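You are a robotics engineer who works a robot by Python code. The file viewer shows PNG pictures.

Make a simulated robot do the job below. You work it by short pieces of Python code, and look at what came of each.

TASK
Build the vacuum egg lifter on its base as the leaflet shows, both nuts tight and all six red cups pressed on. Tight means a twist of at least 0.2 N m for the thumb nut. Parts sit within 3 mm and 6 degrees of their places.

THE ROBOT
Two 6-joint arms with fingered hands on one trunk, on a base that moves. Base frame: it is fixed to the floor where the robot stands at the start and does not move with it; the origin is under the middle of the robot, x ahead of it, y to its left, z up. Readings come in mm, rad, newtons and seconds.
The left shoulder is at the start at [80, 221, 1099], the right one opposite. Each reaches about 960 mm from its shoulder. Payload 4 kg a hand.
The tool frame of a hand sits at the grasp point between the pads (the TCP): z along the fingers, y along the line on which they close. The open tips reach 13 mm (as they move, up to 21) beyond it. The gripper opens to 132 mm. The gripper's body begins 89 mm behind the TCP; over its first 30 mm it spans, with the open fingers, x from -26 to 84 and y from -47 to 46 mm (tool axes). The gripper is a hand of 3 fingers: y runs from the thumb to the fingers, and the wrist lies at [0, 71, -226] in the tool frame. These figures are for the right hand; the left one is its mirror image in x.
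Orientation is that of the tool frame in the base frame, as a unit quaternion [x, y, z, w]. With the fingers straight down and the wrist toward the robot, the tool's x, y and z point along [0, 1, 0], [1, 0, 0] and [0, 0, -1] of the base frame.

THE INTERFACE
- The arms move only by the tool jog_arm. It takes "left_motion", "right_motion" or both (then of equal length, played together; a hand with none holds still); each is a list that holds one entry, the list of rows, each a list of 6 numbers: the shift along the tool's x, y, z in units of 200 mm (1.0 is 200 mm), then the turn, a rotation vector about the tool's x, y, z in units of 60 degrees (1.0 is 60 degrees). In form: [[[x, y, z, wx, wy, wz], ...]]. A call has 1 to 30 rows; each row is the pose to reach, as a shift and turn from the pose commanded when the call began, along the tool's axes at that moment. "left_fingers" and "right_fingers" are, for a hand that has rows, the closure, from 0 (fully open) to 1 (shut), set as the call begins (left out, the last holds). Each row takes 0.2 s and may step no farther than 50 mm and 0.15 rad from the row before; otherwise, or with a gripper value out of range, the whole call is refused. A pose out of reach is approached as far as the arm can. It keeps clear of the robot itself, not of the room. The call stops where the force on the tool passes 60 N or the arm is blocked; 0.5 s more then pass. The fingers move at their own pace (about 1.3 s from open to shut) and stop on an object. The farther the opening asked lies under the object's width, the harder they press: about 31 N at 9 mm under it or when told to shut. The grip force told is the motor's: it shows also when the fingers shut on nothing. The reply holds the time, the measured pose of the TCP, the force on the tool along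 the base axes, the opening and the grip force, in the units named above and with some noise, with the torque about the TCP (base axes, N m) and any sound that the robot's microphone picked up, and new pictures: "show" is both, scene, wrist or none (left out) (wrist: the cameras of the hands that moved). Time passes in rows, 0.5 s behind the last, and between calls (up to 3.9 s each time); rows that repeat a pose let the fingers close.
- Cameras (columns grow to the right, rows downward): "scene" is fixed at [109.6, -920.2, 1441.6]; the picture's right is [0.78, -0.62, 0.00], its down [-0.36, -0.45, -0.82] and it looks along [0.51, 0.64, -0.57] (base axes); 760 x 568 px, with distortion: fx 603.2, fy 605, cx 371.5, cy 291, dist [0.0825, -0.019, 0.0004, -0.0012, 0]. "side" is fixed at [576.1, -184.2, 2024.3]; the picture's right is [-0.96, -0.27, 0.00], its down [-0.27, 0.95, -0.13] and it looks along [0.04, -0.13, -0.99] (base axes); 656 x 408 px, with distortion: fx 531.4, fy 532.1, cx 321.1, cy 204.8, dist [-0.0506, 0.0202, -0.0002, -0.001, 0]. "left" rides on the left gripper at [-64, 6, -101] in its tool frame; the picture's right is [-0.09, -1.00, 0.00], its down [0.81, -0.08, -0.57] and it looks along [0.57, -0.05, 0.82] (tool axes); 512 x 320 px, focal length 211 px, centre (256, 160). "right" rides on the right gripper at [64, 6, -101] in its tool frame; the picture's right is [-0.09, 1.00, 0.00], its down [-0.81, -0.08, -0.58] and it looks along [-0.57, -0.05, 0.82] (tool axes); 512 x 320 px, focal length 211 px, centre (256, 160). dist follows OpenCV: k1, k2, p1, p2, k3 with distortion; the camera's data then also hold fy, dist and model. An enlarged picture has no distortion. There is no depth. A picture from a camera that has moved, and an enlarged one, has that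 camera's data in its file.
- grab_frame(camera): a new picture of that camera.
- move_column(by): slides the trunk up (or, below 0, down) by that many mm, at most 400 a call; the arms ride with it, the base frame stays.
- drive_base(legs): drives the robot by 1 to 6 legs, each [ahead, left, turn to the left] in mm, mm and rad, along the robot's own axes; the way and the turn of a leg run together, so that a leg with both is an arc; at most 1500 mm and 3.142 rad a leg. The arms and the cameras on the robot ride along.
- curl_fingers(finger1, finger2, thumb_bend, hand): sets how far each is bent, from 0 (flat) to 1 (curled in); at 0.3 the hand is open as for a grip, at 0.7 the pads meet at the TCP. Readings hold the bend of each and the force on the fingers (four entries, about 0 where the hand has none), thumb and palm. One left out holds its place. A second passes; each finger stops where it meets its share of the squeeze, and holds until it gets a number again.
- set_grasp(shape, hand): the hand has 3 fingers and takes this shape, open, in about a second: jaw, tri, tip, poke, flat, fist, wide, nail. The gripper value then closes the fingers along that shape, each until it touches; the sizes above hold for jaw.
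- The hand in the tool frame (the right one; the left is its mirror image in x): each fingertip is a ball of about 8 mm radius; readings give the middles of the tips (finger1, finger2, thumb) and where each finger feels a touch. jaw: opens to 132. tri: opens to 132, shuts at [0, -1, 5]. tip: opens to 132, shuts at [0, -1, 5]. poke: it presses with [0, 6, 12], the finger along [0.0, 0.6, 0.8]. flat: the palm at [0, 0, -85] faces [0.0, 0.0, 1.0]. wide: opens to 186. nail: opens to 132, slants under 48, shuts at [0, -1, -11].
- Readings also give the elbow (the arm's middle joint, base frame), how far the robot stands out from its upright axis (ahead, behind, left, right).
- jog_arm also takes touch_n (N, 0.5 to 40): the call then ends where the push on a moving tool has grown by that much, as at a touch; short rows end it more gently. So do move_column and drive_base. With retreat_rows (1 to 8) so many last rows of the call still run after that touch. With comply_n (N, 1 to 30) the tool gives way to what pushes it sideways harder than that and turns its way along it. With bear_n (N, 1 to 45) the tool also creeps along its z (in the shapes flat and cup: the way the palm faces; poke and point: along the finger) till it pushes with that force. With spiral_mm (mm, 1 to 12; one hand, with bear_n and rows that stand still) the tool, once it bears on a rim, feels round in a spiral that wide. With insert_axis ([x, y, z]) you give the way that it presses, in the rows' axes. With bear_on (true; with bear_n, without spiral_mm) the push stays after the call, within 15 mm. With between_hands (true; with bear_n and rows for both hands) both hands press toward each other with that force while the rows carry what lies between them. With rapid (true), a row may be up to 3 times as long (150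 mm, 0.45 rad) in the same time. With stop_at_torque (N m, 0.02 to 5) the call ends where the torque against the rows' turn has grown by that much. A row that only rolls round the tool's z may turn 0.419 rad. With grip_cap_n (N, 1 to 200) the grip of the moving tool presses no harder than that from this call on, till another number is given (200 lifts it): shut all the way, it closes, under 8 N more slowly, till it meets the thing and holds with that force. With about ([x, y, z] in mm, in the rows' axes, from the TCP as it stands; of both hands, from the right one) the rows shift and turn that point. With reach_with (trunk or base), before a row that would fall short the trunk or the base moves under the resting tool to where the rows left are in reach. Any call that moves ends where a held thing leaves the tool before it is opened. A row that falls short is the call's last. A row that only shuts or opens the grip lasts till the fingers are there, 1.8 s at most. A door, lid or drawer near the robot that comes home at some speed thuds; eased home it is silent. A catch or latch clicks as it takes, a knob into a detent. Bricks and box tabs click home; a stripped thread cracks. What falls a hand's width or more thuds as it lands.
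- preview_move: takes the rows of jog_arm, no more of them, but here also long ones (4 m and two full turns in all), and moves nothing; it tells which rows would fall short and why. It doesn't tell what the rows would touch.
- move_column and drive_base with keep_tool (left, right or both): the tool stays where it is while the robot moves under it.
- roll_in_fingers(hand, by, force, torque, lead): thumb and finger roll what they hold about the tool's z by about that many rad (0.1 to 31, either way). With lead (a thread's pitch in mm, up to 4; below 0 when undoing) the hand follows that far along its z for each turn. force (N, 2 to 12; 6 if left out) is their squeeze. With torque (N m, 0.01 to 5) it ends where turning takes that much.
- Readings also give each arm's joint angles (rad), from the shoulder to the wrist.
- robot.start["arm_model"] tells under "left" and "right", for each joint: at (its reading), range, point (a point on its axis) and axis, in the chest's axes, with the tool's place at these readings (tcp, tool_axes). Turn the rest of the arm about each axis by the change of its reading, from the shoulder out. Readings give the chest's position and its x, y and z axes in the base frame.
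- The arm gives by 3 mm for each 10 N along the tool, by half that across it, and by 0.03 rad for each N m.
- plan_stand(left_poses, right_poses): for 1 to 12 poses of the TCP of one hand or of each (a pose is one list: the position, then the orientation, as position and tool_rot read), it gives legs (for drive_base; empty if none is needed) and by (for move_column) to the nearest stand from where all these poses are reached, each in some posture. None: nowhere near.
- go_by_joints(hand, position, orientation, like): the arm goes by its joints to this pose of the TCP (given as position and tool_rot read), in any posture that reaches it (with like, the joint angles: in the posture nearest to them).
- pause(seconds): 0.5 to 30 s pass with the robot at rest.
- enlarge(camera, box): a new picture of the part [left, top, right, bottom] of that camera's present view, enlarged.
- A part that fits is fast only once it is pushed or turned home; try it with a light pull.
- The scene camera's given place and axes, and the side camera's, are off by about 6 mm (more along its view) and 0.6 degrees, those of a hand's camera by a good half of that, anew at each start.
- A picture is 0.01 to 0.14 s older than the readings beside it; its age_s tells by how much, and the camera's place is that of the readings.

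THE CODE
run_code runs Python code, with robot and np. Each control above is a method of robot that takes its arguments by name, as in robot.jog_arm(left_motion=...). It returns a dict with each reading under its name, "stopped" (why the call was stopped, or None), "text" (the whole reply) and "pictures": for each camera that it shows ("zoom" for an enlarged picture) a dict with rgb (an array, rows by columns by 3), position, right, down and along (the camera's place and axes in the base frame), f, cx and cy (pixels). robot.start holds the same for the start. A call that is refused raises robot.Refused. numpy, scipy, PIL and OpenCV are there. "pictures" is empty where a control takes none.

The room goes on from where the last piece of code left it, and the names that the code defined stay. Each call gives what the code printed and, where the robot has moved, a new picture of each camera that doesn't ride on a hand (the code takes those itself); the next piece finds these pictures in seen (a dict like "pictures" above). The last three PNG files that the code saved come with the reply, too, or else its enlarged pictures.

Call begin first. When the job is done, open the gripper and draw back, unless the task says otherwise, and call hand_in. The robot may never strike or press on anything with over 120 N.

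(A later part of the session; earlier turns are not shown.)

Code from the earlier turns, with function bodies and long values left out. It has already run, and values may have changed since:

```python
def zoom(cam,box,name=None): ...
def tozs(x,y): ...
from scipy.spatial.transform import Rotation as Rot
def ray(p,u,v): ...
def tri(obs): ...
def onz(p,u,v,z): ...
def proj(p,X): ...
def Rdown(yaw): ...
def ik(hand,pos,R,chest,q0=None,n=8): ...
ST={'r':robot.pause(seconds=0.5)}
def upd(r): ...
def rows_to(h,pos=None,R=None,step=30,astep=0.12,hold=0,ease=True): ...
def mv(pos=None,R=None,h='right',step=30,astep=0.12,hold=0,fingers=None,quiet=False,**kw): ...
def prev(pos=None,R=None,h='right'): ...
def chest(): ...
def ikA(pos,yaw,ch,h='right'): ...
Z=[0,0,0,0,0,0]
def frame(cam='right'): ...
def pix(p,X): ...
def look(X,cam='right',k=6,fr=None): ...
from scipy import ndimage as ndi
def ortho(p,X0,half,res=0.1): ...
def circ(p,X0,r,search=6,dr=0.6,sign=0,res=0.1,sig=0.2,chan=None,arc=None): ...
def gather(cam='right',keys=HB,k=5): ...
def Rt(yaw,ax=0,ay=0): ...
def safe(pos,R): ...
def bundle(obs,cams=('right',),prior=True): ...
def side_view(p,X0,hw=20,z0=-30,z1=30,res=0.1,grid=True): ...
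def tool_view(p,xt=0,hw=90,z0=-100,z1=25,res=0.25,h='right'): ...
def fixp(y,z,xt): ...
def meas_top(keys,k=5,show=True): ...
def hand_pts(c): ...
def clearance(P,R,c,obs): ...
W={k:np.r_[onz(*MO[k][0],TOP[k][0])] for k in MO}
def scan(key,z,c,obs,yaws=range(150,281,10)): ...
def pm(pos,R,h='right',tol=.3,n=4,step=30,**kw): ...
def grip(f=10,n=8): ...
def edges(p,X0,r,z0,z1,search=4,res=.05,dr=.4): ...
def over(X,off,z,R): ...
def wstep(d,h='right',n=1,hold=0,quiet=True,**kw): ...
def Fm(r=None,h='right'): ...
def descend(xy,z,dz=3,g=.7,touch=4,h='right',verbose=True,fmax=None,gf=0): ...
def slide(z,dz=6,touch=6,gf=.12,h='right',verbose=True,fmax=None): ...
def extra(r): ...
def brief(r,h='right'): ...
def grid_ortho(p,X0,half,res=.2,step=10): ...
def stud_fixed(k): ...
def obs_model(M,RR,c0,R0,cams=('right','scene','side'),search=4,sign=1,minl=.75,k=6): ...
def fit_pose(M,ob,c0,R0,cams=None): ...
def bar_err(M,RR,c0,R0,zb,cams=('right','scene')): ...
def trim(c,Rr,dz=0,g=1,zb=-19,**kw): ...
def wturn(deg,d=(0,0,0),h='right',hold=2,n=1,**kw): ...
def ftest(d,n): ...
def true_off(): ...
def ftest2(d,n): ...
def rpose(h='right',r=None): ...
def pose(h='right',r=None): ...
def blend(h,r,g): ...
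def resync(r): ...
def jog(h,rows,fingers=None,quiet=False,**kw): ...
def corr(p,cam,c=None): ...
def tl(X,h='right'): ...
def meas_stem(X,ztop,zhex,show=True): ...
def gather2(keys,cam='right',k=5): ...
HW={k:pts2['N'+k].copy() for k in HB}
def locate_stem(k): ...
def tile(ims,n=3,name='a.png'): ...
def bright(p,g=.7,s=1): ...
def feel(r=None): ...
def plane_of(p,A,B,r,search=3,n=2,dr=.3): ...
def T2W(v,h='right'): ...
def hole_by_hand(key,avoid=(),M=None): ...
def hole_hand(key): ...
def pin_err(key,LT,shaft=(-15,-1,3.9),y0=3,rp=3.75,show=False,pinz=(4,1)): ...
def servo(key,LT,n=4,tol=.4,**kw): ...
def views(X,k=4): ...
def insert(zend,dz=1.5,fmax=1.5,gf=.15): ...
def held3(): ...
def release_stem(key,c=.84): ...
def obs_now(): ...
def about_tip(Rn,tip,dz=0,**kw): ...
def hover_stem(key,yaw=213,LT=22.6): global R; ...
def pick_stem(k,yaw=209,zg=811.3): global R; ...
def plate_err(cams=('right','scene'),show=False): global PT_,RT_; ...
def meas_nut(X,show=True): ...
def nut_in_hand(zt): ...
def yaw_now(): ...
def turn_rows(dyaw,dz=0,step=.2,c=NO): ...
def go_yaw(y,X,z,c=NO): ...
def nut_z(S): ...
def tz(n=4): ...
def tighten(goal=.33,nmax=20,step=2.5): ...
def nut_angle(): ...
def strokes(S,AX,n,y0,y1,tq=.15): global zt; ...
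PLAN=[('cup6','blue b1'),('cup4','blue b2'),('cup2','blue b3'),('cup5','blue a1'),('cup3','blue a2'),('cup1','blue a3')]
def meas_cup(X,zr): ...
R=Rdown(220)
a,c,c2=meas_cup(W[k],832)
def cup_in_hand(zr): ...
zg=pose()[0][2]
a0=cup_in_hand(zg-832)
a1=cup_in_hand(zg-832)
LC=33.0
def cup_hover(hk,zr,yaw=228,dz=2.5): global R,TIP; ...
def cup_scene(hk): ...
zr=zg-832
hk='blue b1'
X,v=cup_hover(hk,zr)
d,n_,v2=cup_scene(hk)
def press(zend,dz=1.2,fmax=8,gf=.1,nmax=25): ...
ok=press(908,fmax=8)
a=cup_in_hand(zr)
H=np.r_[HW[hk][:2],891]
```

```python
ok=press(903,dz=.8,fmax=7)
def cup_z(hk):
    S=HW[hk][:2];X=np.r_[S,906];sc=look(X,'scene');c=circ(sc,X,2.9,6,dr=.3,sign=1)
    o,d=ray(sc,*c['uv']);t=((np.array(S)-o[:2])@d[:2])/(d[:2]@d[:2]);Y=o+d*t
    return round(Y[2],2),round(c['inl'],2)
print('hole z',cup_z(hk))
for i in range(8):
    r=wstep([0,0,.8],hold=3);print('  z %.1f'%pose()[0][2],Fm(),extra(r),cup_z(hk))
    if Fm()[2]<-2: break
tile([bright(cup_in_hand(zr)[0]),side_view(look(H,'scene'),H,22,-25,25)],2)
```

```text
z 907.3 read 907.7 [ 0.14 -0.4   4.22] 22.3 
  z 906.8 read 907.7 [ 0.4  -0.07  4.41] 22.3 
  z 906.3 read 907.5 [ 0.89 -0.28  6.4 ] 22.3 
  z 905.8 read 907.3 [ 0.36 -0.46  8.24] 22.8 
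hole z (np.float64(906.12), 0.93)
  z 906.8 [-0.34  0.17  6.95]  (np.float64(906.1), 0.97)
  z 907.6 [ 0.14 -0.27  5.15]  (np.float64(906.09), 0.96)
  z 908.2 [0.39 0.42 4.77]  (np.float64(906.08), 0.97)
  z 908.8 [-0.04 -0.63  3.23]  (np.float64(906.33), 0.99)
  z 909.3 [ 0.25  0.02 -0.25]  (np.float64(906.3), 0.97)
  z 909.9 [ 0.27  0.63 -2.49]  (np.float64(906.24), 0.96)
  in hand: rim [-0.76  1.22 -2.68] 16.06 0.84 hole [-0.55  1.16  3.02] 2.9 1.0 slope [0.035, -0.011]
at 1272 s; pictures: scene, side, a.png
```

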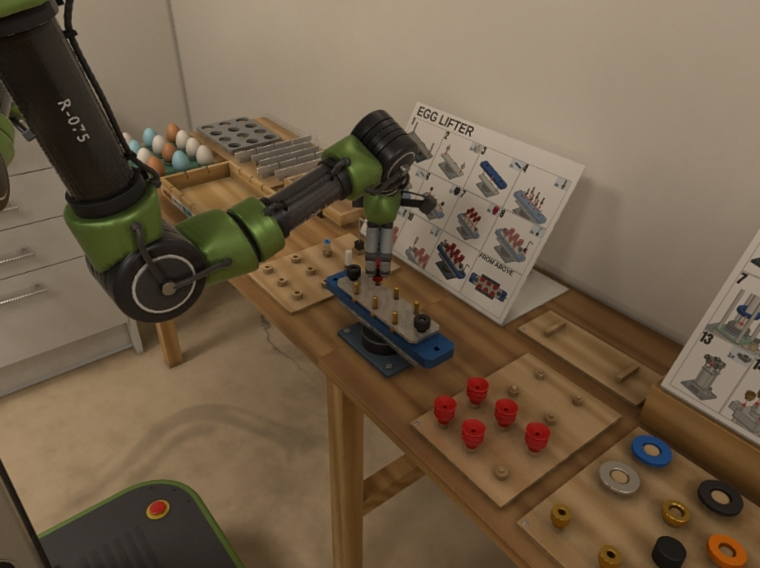

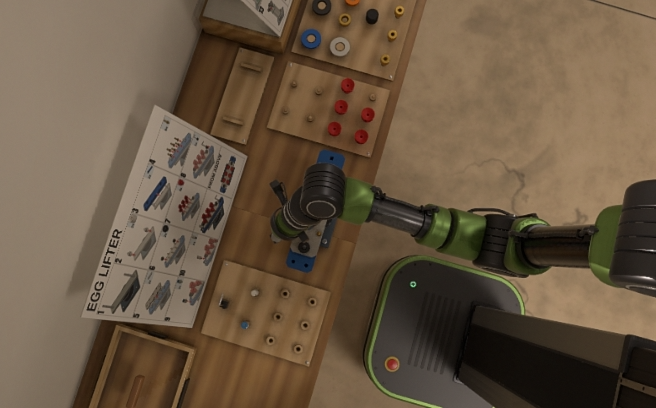

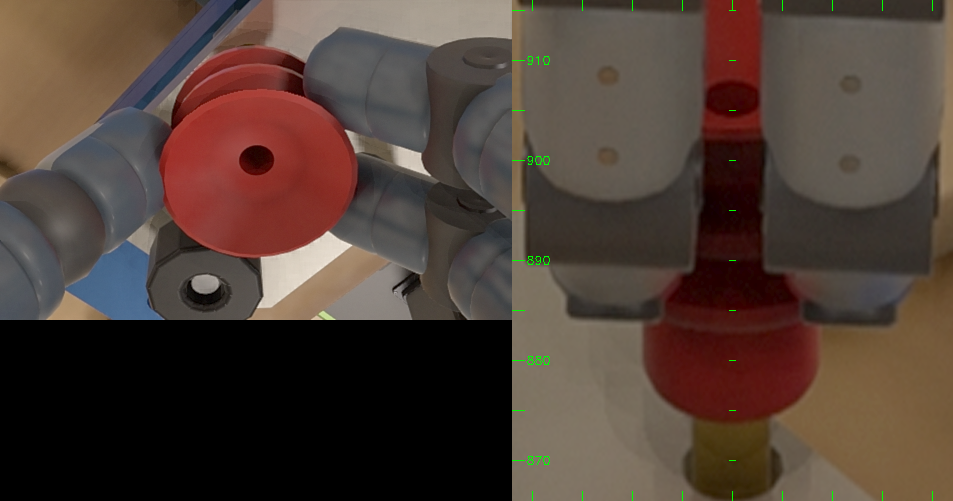

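```python
def cup_release():
    jog('right',[Z]*3,fingers=.70,quiet=True);wstep([0,0,20],n=4,touch_n=5);P,_=pose();mv([P[0],P[1],960],quiet=True)
def cup_pick(k,yaw=220):
    global R
    R=Rdown(yaw)
    mv(over(W[k]+[.4,-1.2,0],(0,1),950,R),R,fingers=.66,quiet=True)
    mv(over(W[k]+[.4,-1.2,0],(0,1),890,R),R,quiet=True);mv(over(W[k]+[.4,-1.2,0],(0,1),855,R),R,step=12,hold=1,quiet=True)
    a,c,c2=meas_cup(W[k]+[.4,-1.2,0],832)
    assert c2['inl']>.8 and np.linalg.norm(c['X'][:2]-c2['X'][:2])<1
    r=mv(over(c2['X'],(0,1),829.5,R),R,step=7,hold=1,touch_n=4,quiet=True);assert not r['stopped']
    zg=pose()[0][2]
    jog('right',[Z]*6,fingers=1,grip_cap_n=12,quiet=True)
    wstep([0,0,6],n=3);wstep([0,0,20],n=4,hold=1);feel();assert held3()
    return zg-832
def cup_press(hk):
    snap=False;log=[]
    for i in range(24):
        P,_=pose()
        if P[2]<904: break
        f=Fm();f=f[:2] if np.linalg.norm(f[:2])>1 and 'right_mean force' in ST['r'] else np.zeros(2)
        r=wstep([*np.clip(.1*f,-.4,.4),-1.2],hold=3);ex=extra(r);snap|='snap' in ex
        log.append('%.1f:%.1f%s'%(pose()[0][2],Fm()[2],ex))
        if r['stopped'] or Fm()[2]>(7 if pose()[0][2]<912 else 3): break
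    print('  ',' '.join(log));z=cup_z(hk);print('  snap',snap,'hole z',z)
    if not snap: return False
    for i in range(8):
        r=wstep([0,0,.8],hold=3)
        if Fm()[2]<-1.5: break
    z2=cup_z(hk);print('  pull',Fm(),z2,extra(r));ok=Fm()[2]<-1.5
    wstep([0,0,-.8],hold=1);return ok
def do_cup(ck,hk,yaw=226):
    global zr
    zr=cup_pick(ck);X,v=cup_hover(hk,zr,yaw)
    for i in range(3):
        d,n_,v2=cup_scene(hk)
        if abs(d)<.4 or abs(d)>3: break
        wstep(-d*n_*[1,1,0],hold=1)
    ok=abs(d)<1 and cup_press(hk)
    H=np.r_[HW[hk][:2],891]
    tile([v[0],v2[0],bright(cup_in_hand(zr)[0]),side_view(look(H,'scene'),H,22,-25,25)],4)
    if ok: cup_release()
    print('OK' if ok else 'NOT DONE');return ok
wstep([0,0,-.8],hold=1);cup_release()
ok=do_cup(*PLAN[1],222)
```

```text
rim [ 571.68 -571.63  832.  ] [ 0.05  1.67 23.16] 15.78 0.97 hole [ 571.67 -571.69  826.3 ] 2.9 1.0
tips [[12.5, 17.8, 4.8], [-12.2, 19.9, 5.7], [0.1, -17.4, 3.1]] f [5.5, 7.1, 0.1, 0.0, 11.0, 0.0] touch [[7.8, 14.4, 4.8], [-8.9, 16.7, 3.9], [0.1, -12.4, 2.9]] w 23.3 F [-0.4 -0.1 -0.6]
  in hand: rim [-2.07  2.36 -2.49] 16.04 0.63 hole [-1.99  2.18  3.21] 2.93 0.92 slope [0.015, -0.033]
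  stem by hand [0.27 0.29] r 3.95 2.26 0.56
  scene lateral neck-stem 0.37 [-0.74  0.67  0.  ] r 3.74 8.48
   922.6:0.1 921.4:-0.2 920.4:-0.1 919.1:0.0 917.8:-0.2 916.4:-0.1 915.2:0.4 913.9:0.3 912.4:-0.1 911.1:0.4 909.7:0.4 908.5:-0.0 907.6:-0.5 906.7:1.8 905.9:4.2heard: snap 905.2:5.7 904.7:7.7
  snap True hole z (np.float64(906.01), 0.66)
  pull [ 0.34  0.32 -2.22] (np.float64(906.36), 0.7) 
  in hand: rim [-2.1   2.12 -2.42] 16.05 0.86 hole [-1.95  1.96  3.27] 2.91 1.0 slope [0.025, -0.028]
OK
at 1322 s; pictures: scene, side, a.png
```

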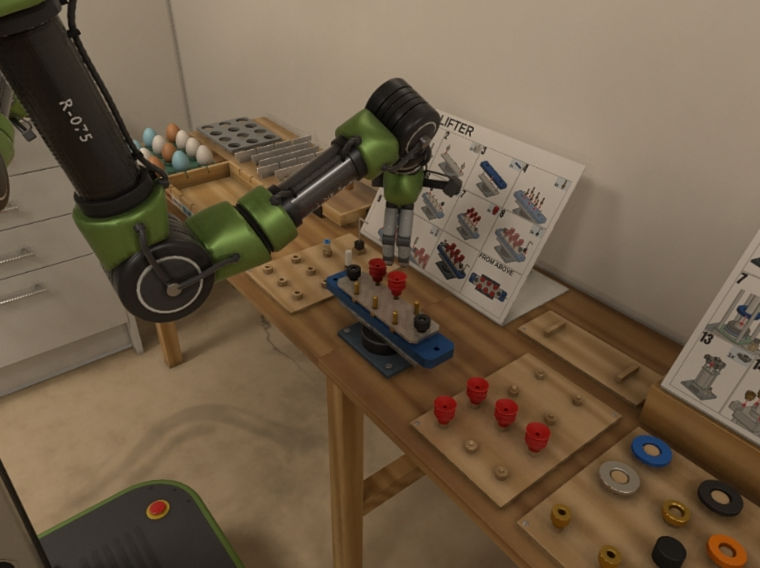

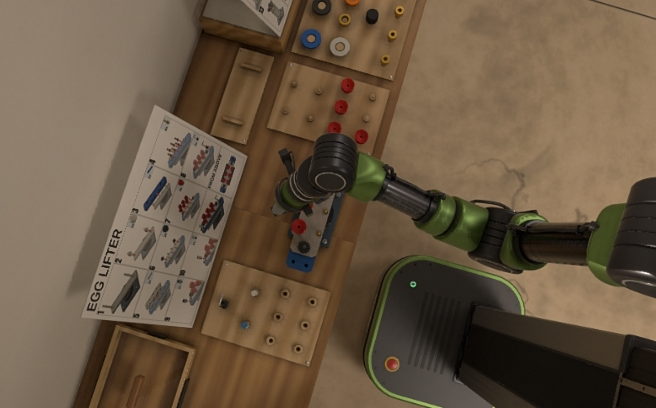

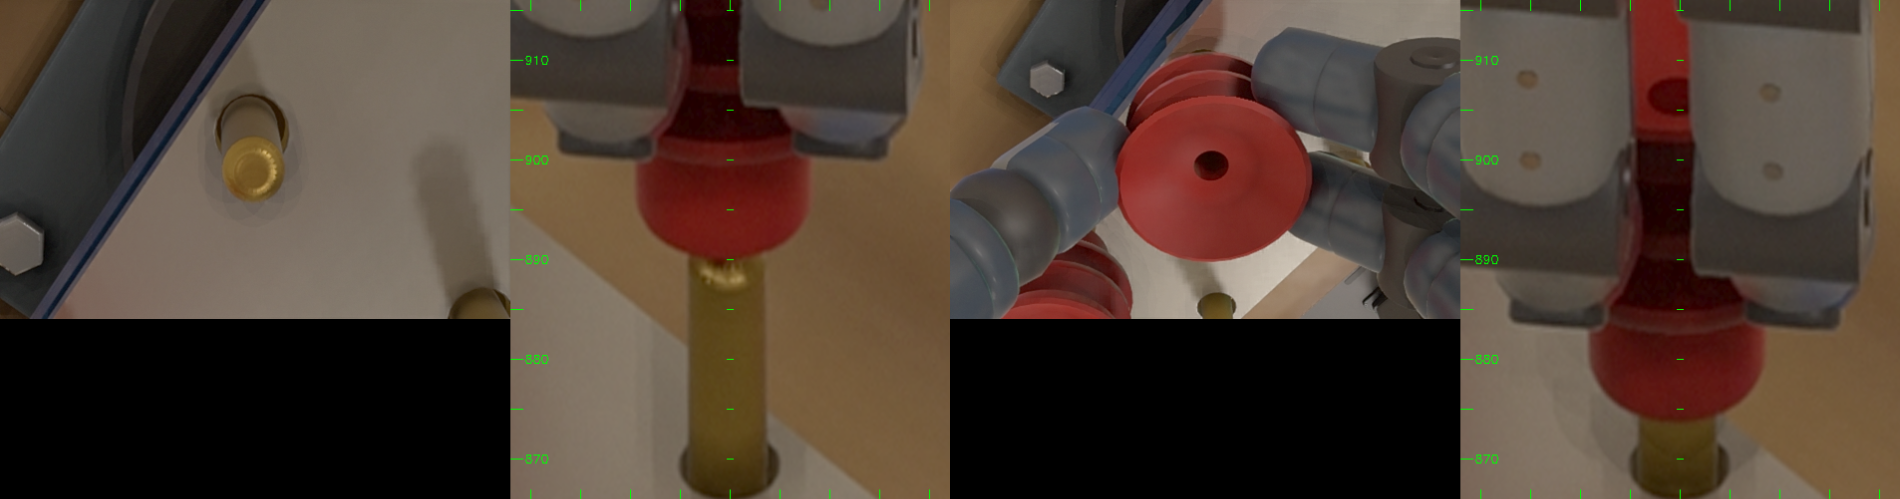

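```python
print(PLAN)
do_cup(*PLAN[2],222)
```

```text
[('cup6', 'blue b1'), ('cup4', 'blue b2'), ('cup2', 'blue b3'), ('cup5', 'blue a1'), ('cup3', 'blue a2'), ('cup1', 'blue a3')]
  rim [ 573.95 -517.64  832.  ] [ 1.52  0.6  22.92] 15.72 0.77 hole [ 573.93 -517.71  826.3 ] 2.89 1.0
tips [[12.6, 18.0, 5.3], [-12.1, 19.9, 5.2], [-0.5, -18.8, 3.6]] f [4.8, 6.5, 0.0, 0.0, 11.2, 0.0] touch [[8.5, 12.7, 4.2], [-9.4, 15.6, 5.4], [-1.1, -12.8, 4.2]] w 22.4 F [-0.3 -0.7 -0.6]
  in hand: rim [-0.47  1.7  -2.46] 15.66 0.51 hole [-0.48  1.37  3.24] 2.89 1.0 slope [-0.002, -0.059]
  stem by hand [ 0.54 -0.35] r 3.98 2.25 0.69
  scene lateral neck-stem 2.32 [-0.72  0.7   0.  ] r 3.74 8.6
  scene lateral neck-stem -0.24 [-0.72  0.7   0.  ] r 3.74 8.6
   922.6:-0.2 921.5:0.0 920.4:-0.1 919.2:0.9 917.9:0.5 916.8:-0.3 915.8:-0.1 914.6:0.5 913.7:0.3 912.6:0.7 911.0:0.4 909.7:0.3 908.5:1.5 907.5:4.0heard: snap 906.6:5.9 906.0:7.6
  snap True hole z (np.float64(906.3), 0.78)
  pull [-0.53  0.57 -3.32] (np.float64(906.38), 0.8) 
  in hand: rim [-0.56  1.57 -2.43] 15.87 0.69 hole [-0.59  1.29  3.25] 2.88 0.9 slope [-0.004, -0.049]
OK
at 1365 s; pictures: scene, side, a.png
```

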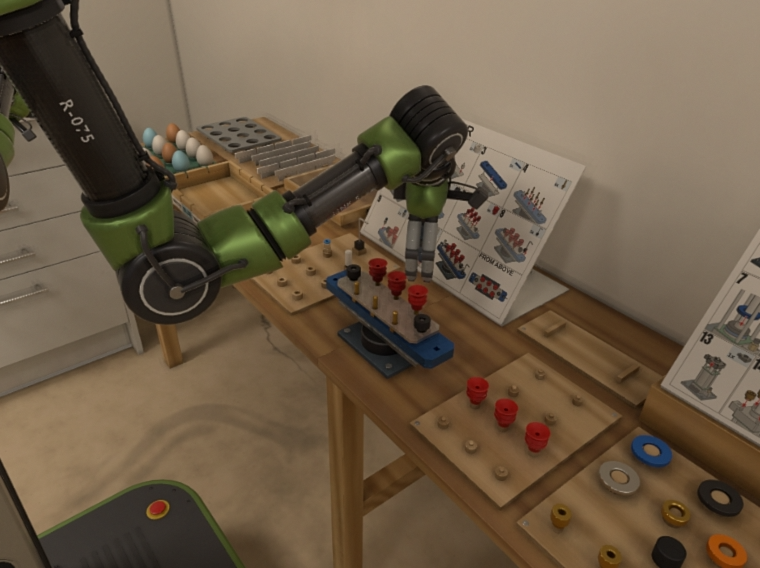

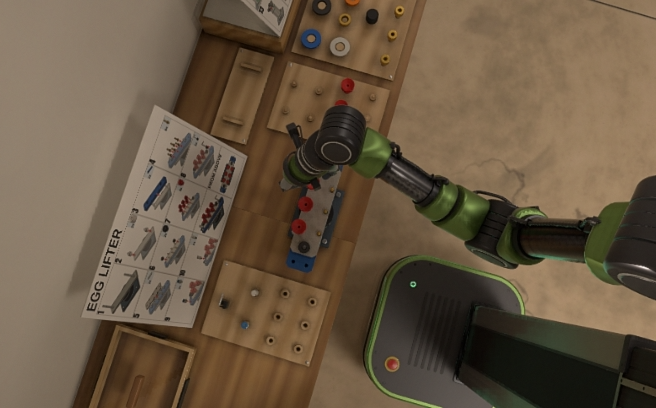

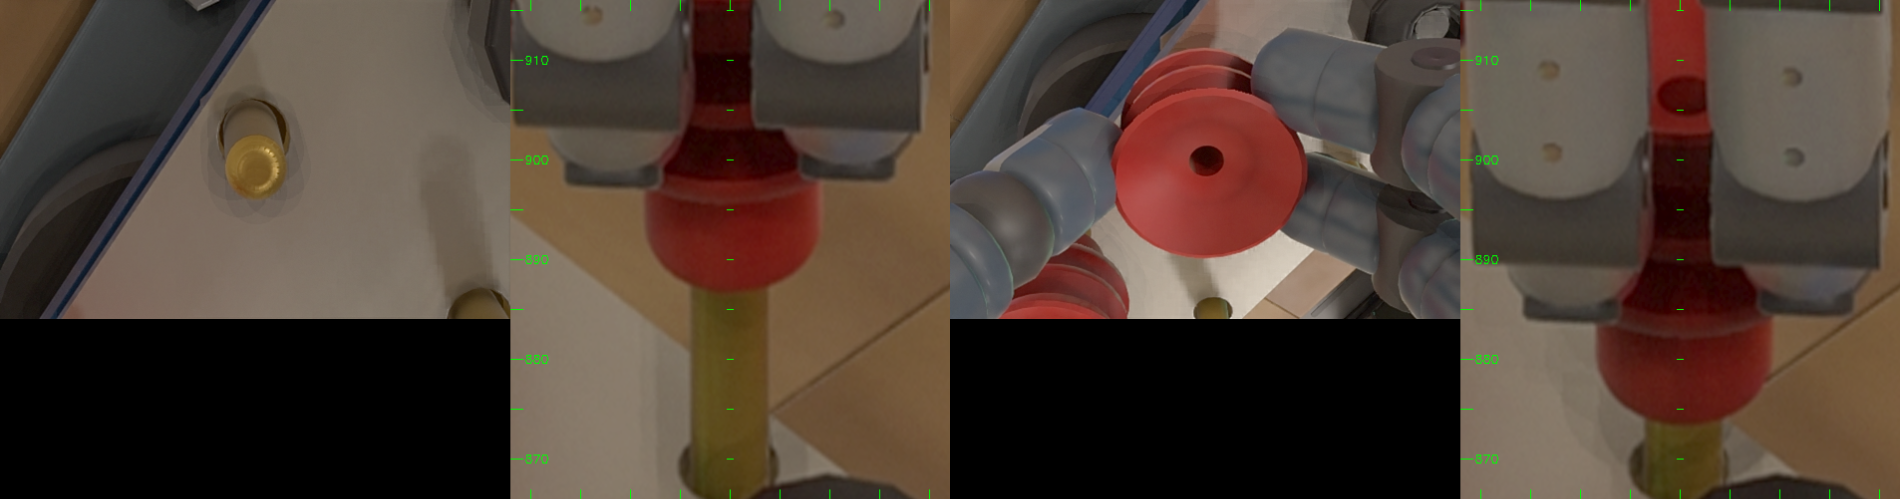

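```python
do_cup(*PLAN[3],229)
```

```text
rim [ 635.8  -627.97  832.  ] [ 0.89  1.46 22.96] 15.73 0.97 hole [ 635.8  -628.04  826.3 ] 2.89 1.0
tips [[11.7, 19.3, 5.1], [-12.4, 18.3, 5.9], [0.3, -18.7, 2.6]] f [4.9, 7.0, 0.1, 0.1, 11.9, 0.0] touch [[6.9, 14.3, 5.0], [-9.3, 13.7, 5.0], [-0.6, -12.7, 3.2]] w 22.3 F [0.2 0.1 0.4]
  in hand: rim [ 0.55  1.54 -2.54] 15.97 0.84 hole [0.56 1.54 3.16] 2.93 1.0 slope [0.003, -0.001]
  stem by hand [ 0.65 -0.99] r 4.05 2.58 0.72
  scene lateral neck-stem 1.44 [-0.8   0.61  0.  ] r 3.64 8.6
  scene lateral neck-stem -0.58 [-0.8   0.61  0.  ] r 3.64 8.54
  scene lateral neck-stem -0.27 [-0.8   0.61  0.  ] r 3.64 8.54
   922.6:-0.1 921.4:-0.2 920.0:0.1 918.8:0.2 917.4:-0.1 916.3:0.4 915.1:-0.2 913.9:-0.1 912.9:0.2 911.7:-0.1 910.5:0.3 909.4:0.2 908.4:1.7 907.5:5.6heard: snap 906.8:7.8
  snap True hole z (np.float64(905.49), 0.6)
  pull [ 0.08  1.65 -2.54] (np.float64(905.87), 0.6) 
  in hand: rim [ 0.69  0.8  -2.54] 15.9 0.86 hole [0.69 0.8  3.16] 2.88 1.0 slope [-0.001, 0.001]
OK
at 1407 s; pictures: scene, side, a.png
```

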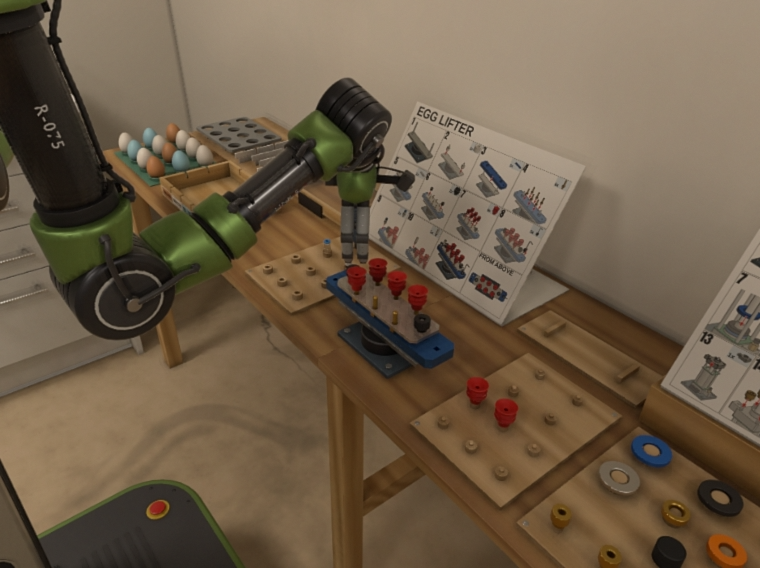

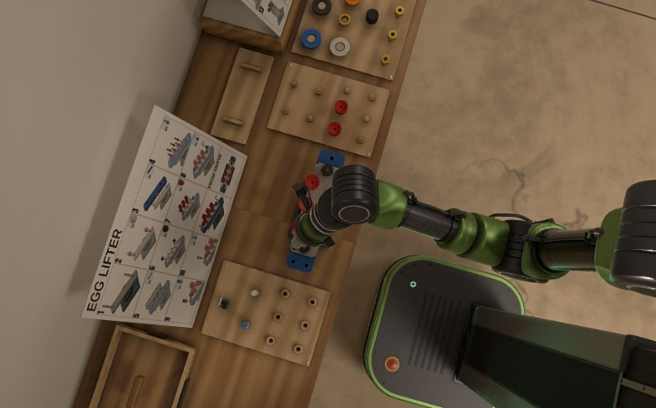

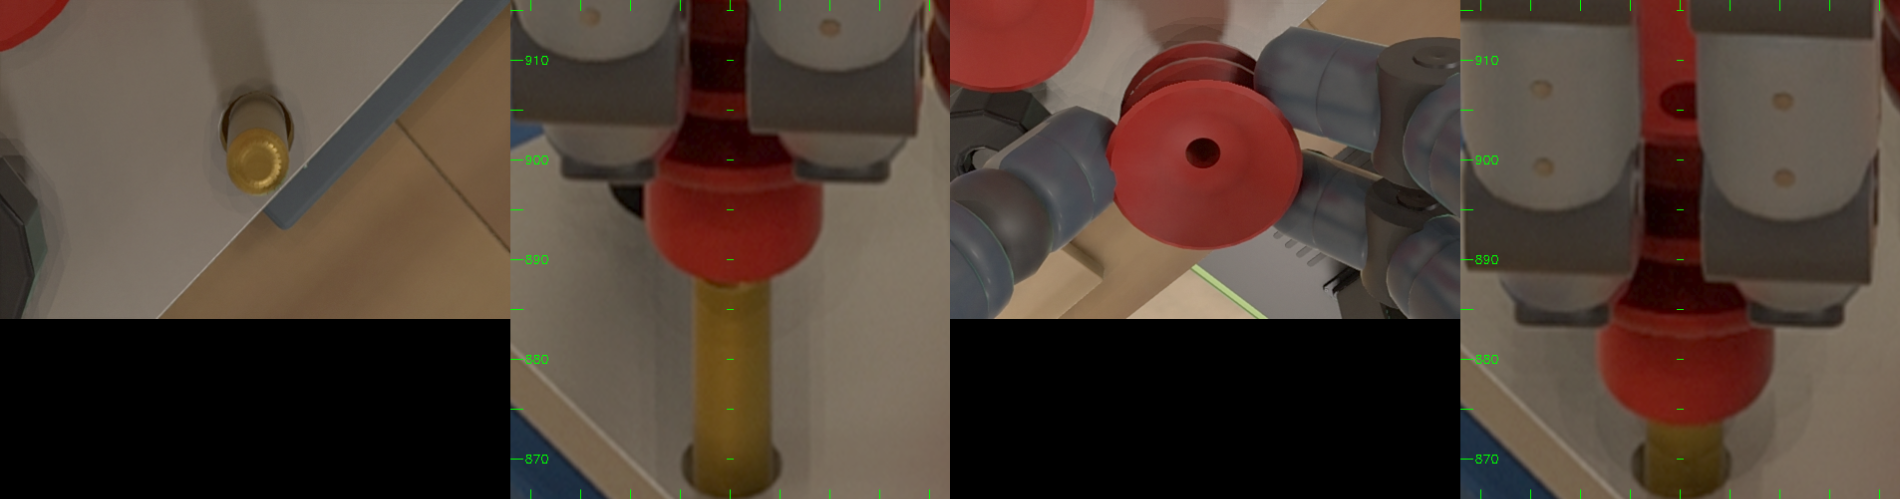

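```python
do_cup(*PLAN[4],229)
```

```text
rim [ 637.38 -572.96  832.  ] [ 1.2   1.08 22.94] 15.76 0.97 hole [ 637.38 -573.01  826.3 ] 2.88 1.0
tips [[11.8, 19.7, 4.8], [-12.4, 21.4, 5.5], [0.1, -18.3, 4.0]] f [3.8, 4.1, 0.0, 0.1, 8.1, 0.1] touch [[8.0, 15.1, 4.5], [-9.0, 15.8, 5.4], [-1.2, -11.9, 3.8]] w 23.0 F [0.1 0.7 0. ]
  in hand: rim [-0.71  2.31 -2.38] 15.46 0.7 hole [-0.25  2.59  3.32] 2.88 1.0 slope [0.081, 0.049]
  stem by hand [0.2  0.11] r 4.03 2.98 0.59
  scene lateral neck-stem 1.88 [-0.77  0.64  0.  ] r 3.66 8.42
  scene lateral neck-stem 0.10 [-0.77  0.64  0.  ] r 3.66 8.3
   922.3:-0.0 921.2:0.8 920.2:3.1
  snap False hole z (np.float64(907.25), 0.42)
  in hand: rim [-0.95  1.71 -2.35] 16.36 0.42 hole [-0.72  2.07  3.32] 2.94 1.0 slope [0.039, 0.063]
NOT DONE
at 1429 s; pictures: scene, side, a.png
```

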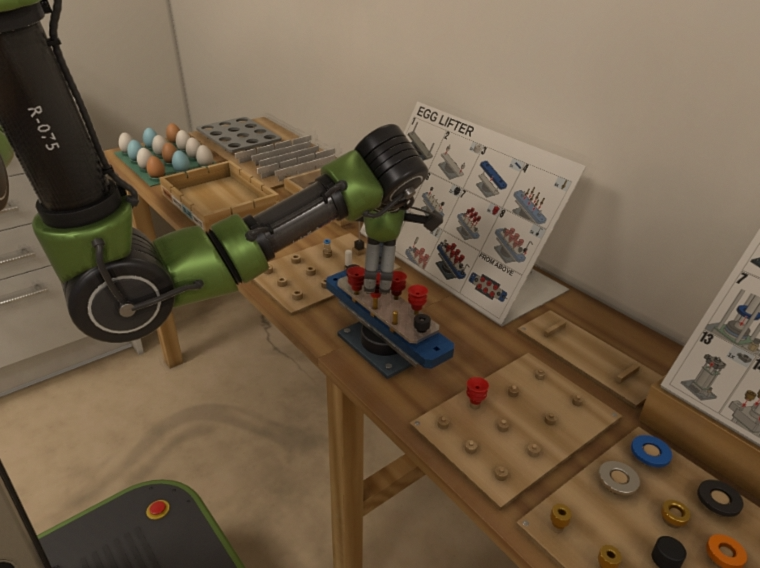

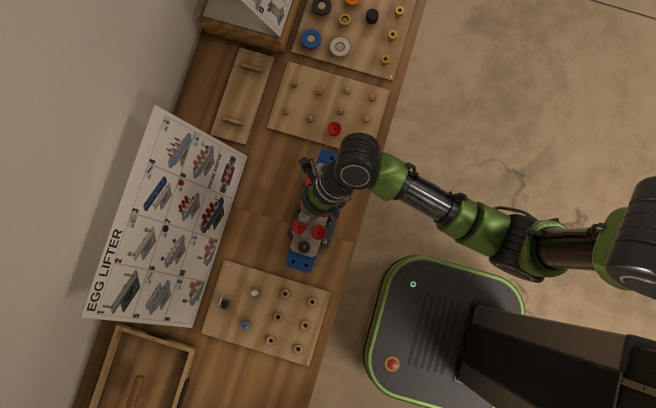

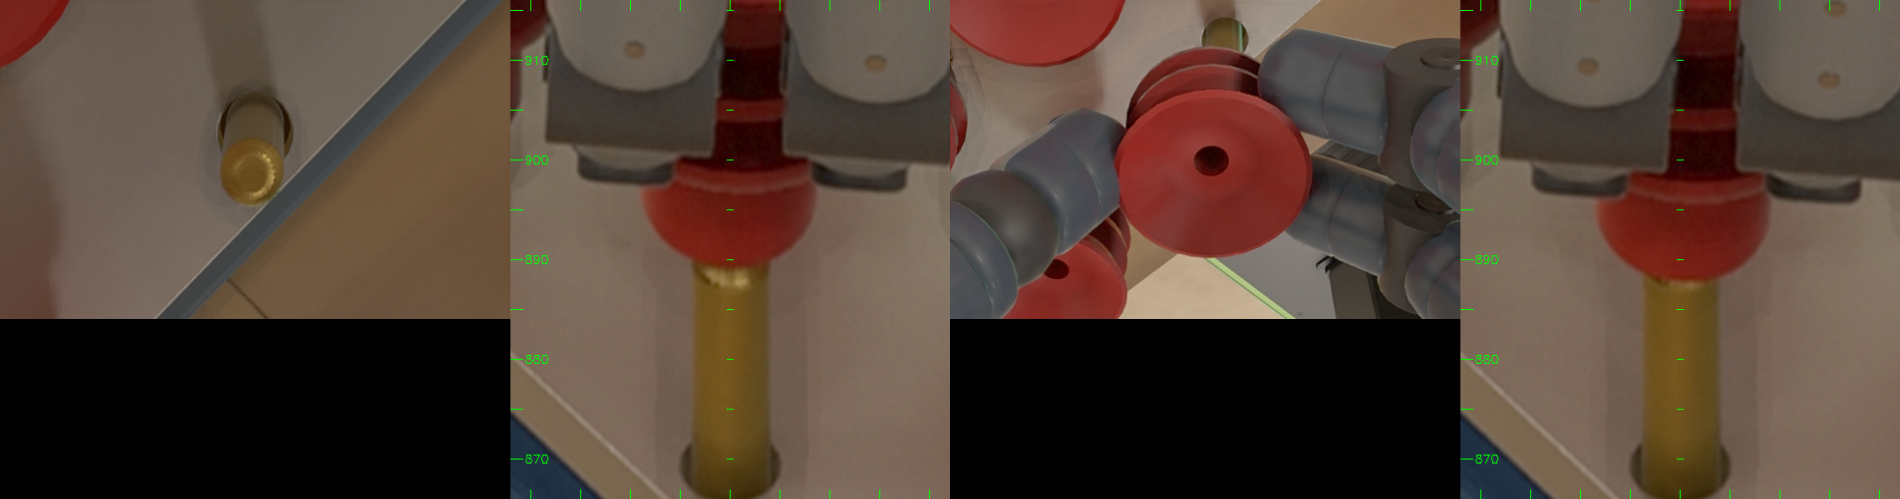

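```python
import inspect
wstep([0,0,3],n=2,hold=2)
feel()
```

```text
tips [[12.0, 18.3, 4.6], [-11.6, 19.2, 4.7], [-0.3, -18.8, 4.3]] f [5.5, 6.4, 0.0, 0.1, 11.2, 0.0] touch [[8.5, 13.8, 3.6], [-9.8, 15.0, 4.7], [-0.9, -11.7, 4.8]] w 23.2 F [0.03 0.   0.31]
at 1430 s; pictures: scene, side
```

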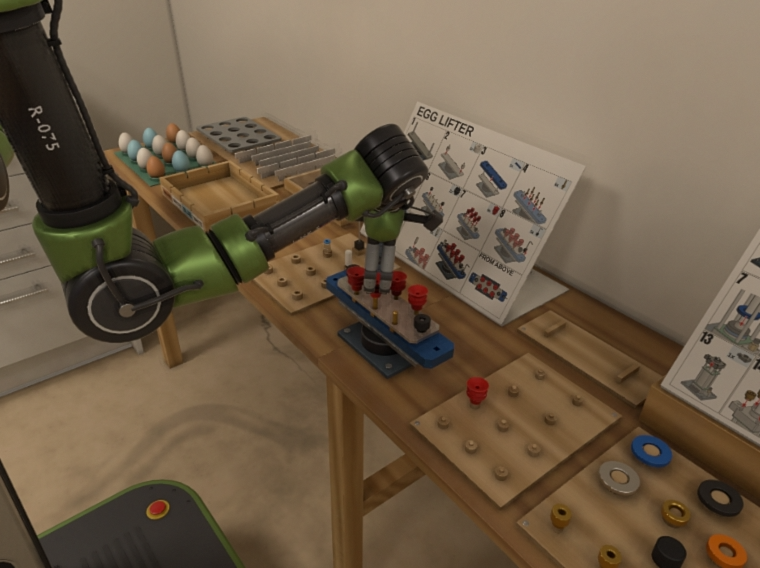

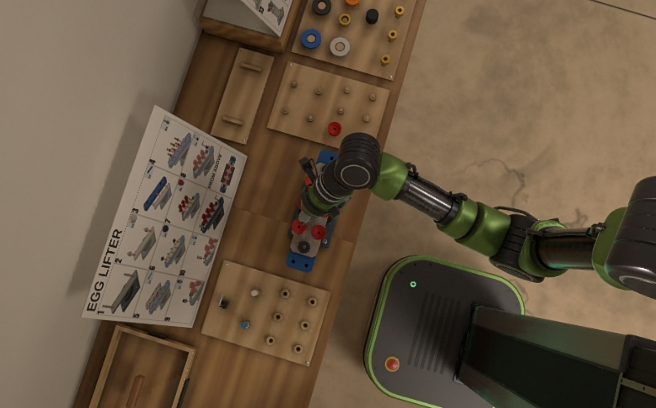

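```python
print(pose()[0], TIP, zr, LC)
a,r_,h_,c=cup_in_hand(zr)
H=np.r_[HW['blue a2'][:2],891]
tile([bright(a),c['vis'],side_view(look(H,'scene'),H,22,-25,35)],3)
```

```text
[ 608.42 -318.15  922.93] [ 1.4   3.61 30.62] -2.3799999999998818 33.0
  in hand: rim [-0.61  1.66 -2.37] 16.35 0.44 hole [-0.49  2.04  3.31] 2.93 1.0 slope [0.021, 0.067]
at 1430 s; pictures: a.png
```

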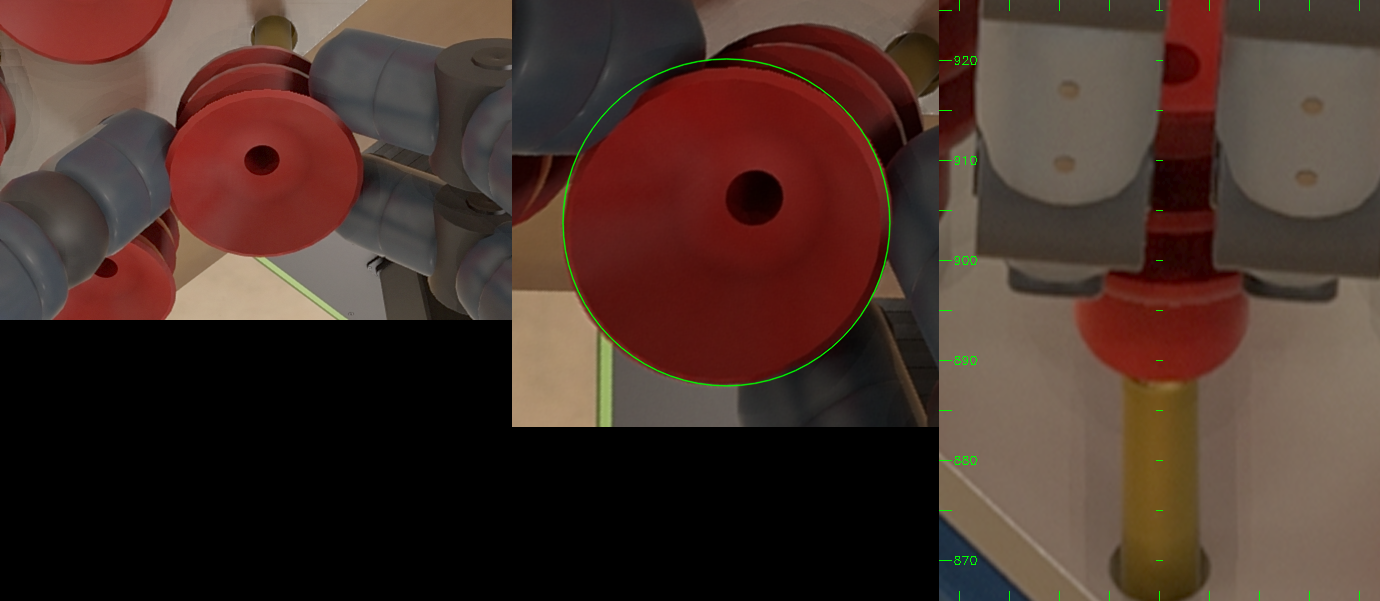

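```python
def neck_depth(hk):
    H=np.r_[HW[hk][:2],891];sc=look(H,'scene');o=np.array(sc['position'])
    u=(o-H)*[1,1,0];hd=np.linalg.norm(u);u/=hd;tn=(o[2]-891)/hd;rt=np.cross([0,0,1],u)
    T=T2W(TIP);res=[]
    zs=np.arange(T[2]-12,T[2]+1,.05)
    for s in np.arange(-2,2.1,.5):
        uv=np.array([proj(sc,np.r_[H[:2],z]+rt*s) for z in zs])
        f=sc['rgb'].astype(float)
        c=[ndi.map_coordinates(f[...,k],[uv[:,1],uv[:,0]],order=1) for k in range(3)]
        g=ndi.gaussian_filter1d(np.log((c[0]+5)/(c[1]+5)),4,order=1);res.append(zs[g.argmax()])
    za=np.median(res);d=(T[2]-za)/tn-8.6
    print('  neck bottom apparent %.2f, tip z %.2f, toward camera %.2f'%(za,T[2],d));return d,u
def cup_rehover(hk,h_,sl,yaw=229,dz=2.5):
    global R,TIP
    sl=np.array(sl);TIP=np.r_[np.array(h_[:2])+sl*(LC-5.7),zr+LC]
    ax=np.r_[sl,1];ax/=np.linalg.norm(ax);rv=np.cross(ax,[0,0,1]);R=Rdown(yaw)@Rot.from_rotvec(rv).as_matrix()
    X=HW[hk][:2]+[.3,0]
    mv(np.r_[X,900]-R@TIP,R,step=6,quiet=True);mv(np.r_[X,891+dz]-R@TIP,R,step=5,hold=2,quiet=True)
neck_depth('blue a2')
wstep([0,0,6],n=2)
cup_rehover('blue a2',h_,(.02,-.045))
d,n_,v2=cup_scene('blue a2');neck_depth('blue a2')
tile([v2[0],bright(cup_in_hand(zr)[0])],2)
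```

```text
  neck bottom apparent 888.17, tip z 892.17, toward camera -2.91
  scene lateral neck-stem 0.40 [-0.77  0.64  0.  ] r 3.66 8.6
  neck bottom apparent 887.42, tip z 893.27, toward camera -0.29
  in hand: rim [-0.68  2.26 -2.31] 15.9 0.69 hole [-0.52  2.05  3.38] 2.88 1.0 slope [0.028, -0.037]
at 1433 s; pictures: scene, side, a.png
```

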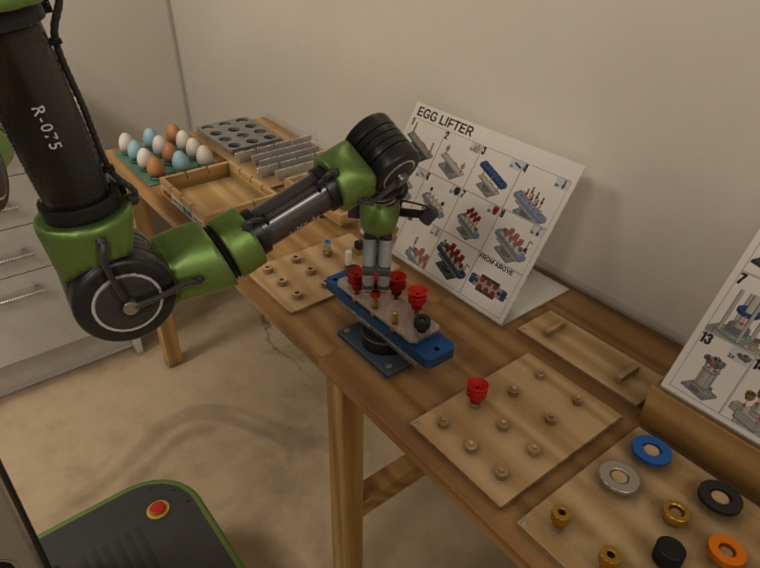

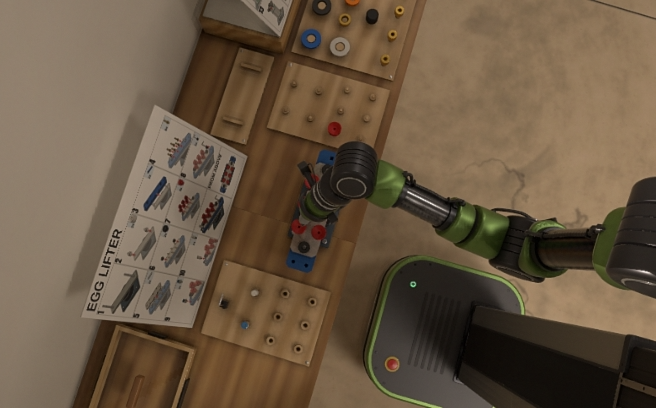

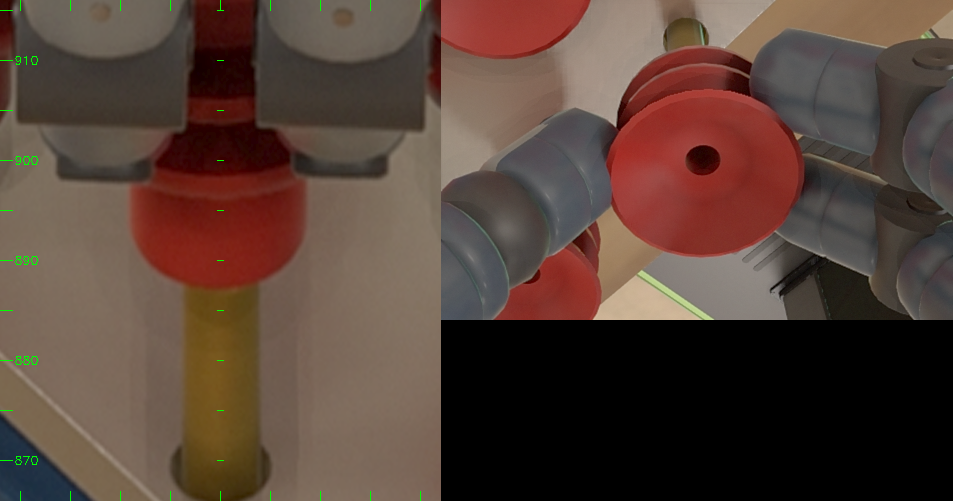

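```python
wstep(-.3*n_*[1,1,0],hold=1)
hk='blue a2';ok=cup_press(hk)
H=np.r_[HW[hk][:2],891]
tile([bright(cup_in_hand(zr)[0]),side_view(look(H,'scene'),H,22,-25,25)],2)
if ok: cup_release()
print(ok)
```

```text
922.8:-0.0 921.5:0.1 920.1:-0.3 919.0:0.1 917.7:0.4 916.6:0.5 915.4:0.5 914.2:0.1 913.1:0.4 911.9:0.4 910.6:0.5 909.5:1.0 908.3:1.6 907.3:4.4heard: snap 906.5:5.8 905.8:7.8
  snap True hole z (np.float64(905.71), 0.81)
  pull [-0.26 -0.56 -3.27] (np.float64(906.45), 0.81) 
  in hand: rim [-0.64  2.44 -2.31] 15.87 0.7 hole [-0.5   2.27  3.38] 2.89 1.0 slope [0.025, -0.03]
True
at 1458 s; pictures: scene, side, a.png
```

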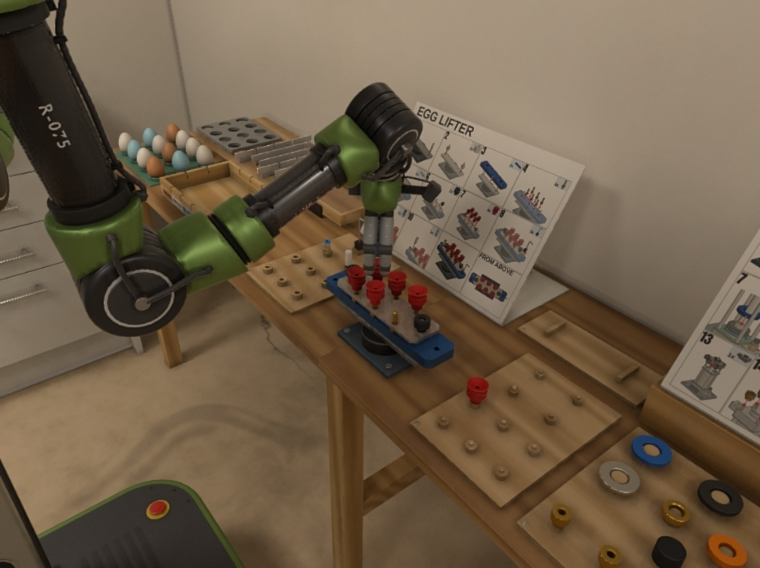

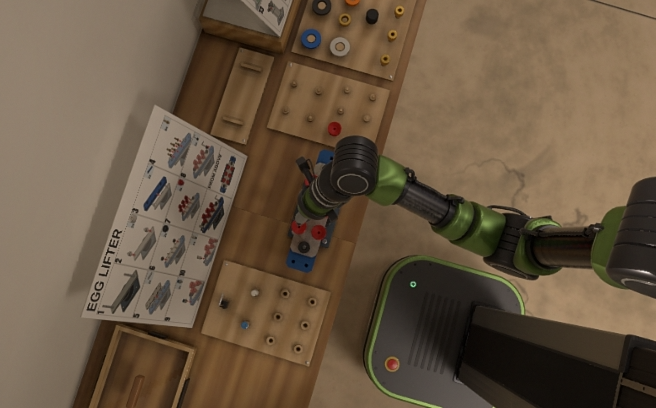

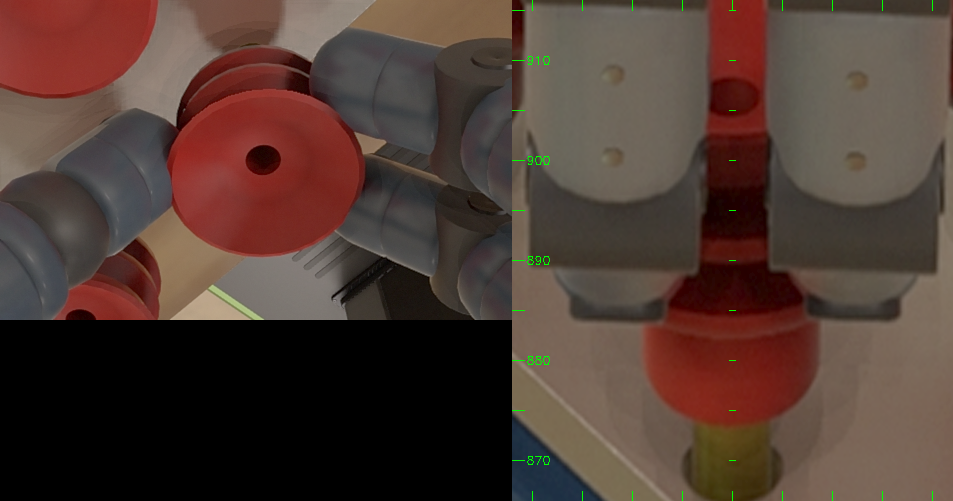

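```python
ck,hk=PLAN[5]
zr=cup_pick(ck);X,v=cup_hover(hk,zr,229)
for i in range(3):
    d,n_,v2=cup_scene(hk)
    if abs(d)<.4 or abs(d)>3: break
    wstep(-d*n_*[1,1,0],hold=1)
dd,u_=neck_depth(hk)
tile([v[0],v2[0],bright(cup_in_hand(zr)[0])],3)
```

```text
rim [ 637.36 -517.85  832.  ] [-0.28  1.69 23.12] 15.71 0.79 hole [ 637.36 -517.88  826.3 ] 2.9 1.0
tips [[11.5, 19.3, 5.4], [-11.8, 19.1, 5.0], [0.2, -19.3, 2.5]] f [5.1, 6.3, 0.0, 0.0, 11.1, 0.1] touch [[8.3, 13.8, 3.8], [-9.5, 13.6, 4.1], [-1.7, -13.7, 2.7]] w 24.1 F [0.6 0.5 0. ]
  in hand: rim [ 0.21  1.69 -2.22] 15.83 0.64 hole [0.27 1.47 3.48] 2.91 0.92 slope [0.011, -0.039]
  stem by hand [ 0.65 -1.63] r 4.05 2.21 0.77
  scene lateral neck-stem -1.30 [-0.74  0.67  0.  ] r 3.66 8.6
  scene lateral neck-stem -0.14 [-0.74  0.67  0.  ] r 3.66 8.6
  neck bottom apparent 887.15, tip z 893.45, toward camera -0.09
  in hand: rim [ 0.1   1.62 -2.2 ] 15.99 0.78 hole [0.22 1.42 3.49] 2.88 0.94 slope [0.022, -0.034]
at 1476 s; pictures: scene, side, a.png
```

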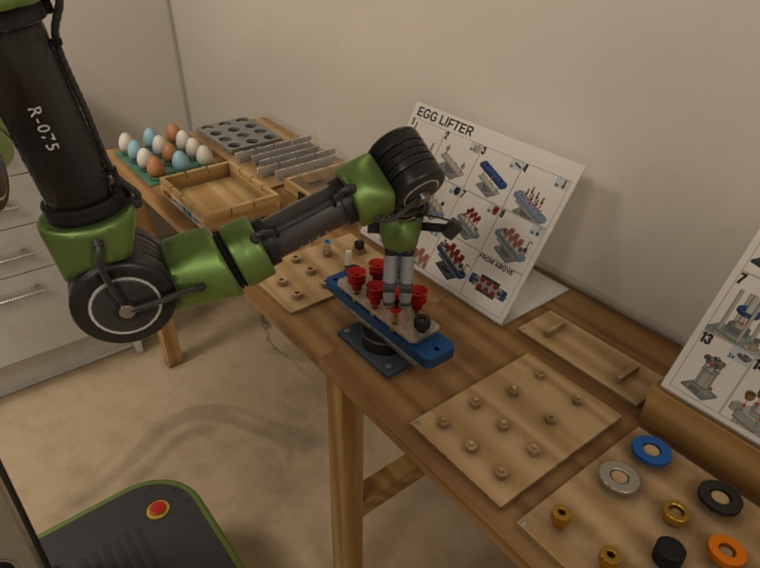

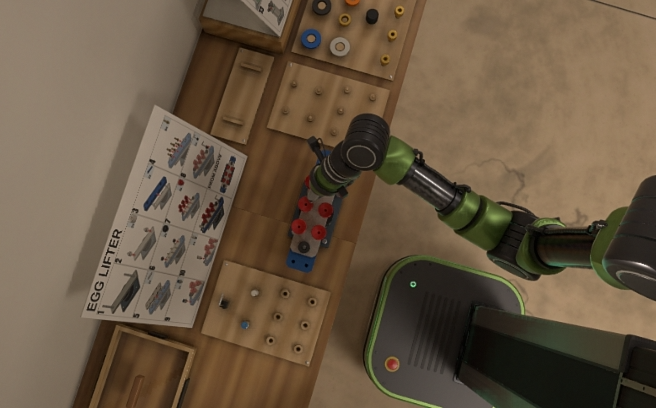

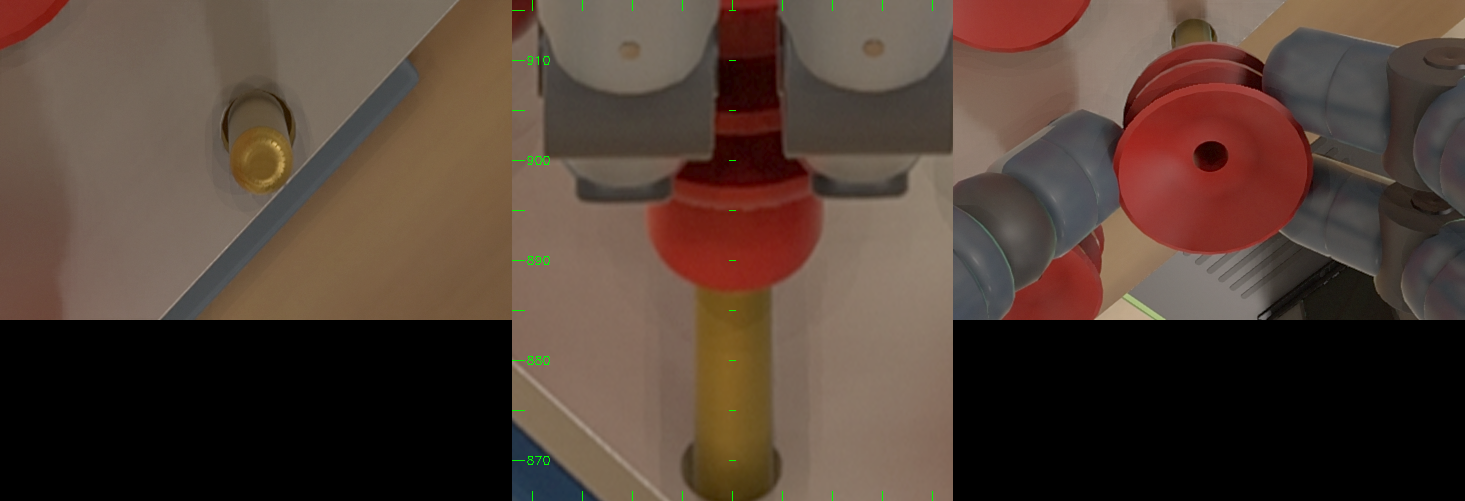

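```python
ok=cup_press(hk)
H=np.r_[HW[hk][:2],891]
tile([bright(cup_in_hand(zr)[0]),side_view(look(H,'scene'),H,22,-25,25)],2)
if ok: cup_release()
print(ok)
```

```text
923.1:0.2 921.6:-0.2 920.3:-0.3 919.1:0.2 918.2:2.4 917.5:2.9 916.7:4.5
  snap False hole z (np.float64(901.94), 0.47)
  in hand: rim [-0.12  1.07 -2.22] 16.03 0.71 hole [0.02 0.87 3.48] 2.9 0.91 slope [0.025, -0.036]
False
at 1483 s; pictures: scene, side, a.png
```

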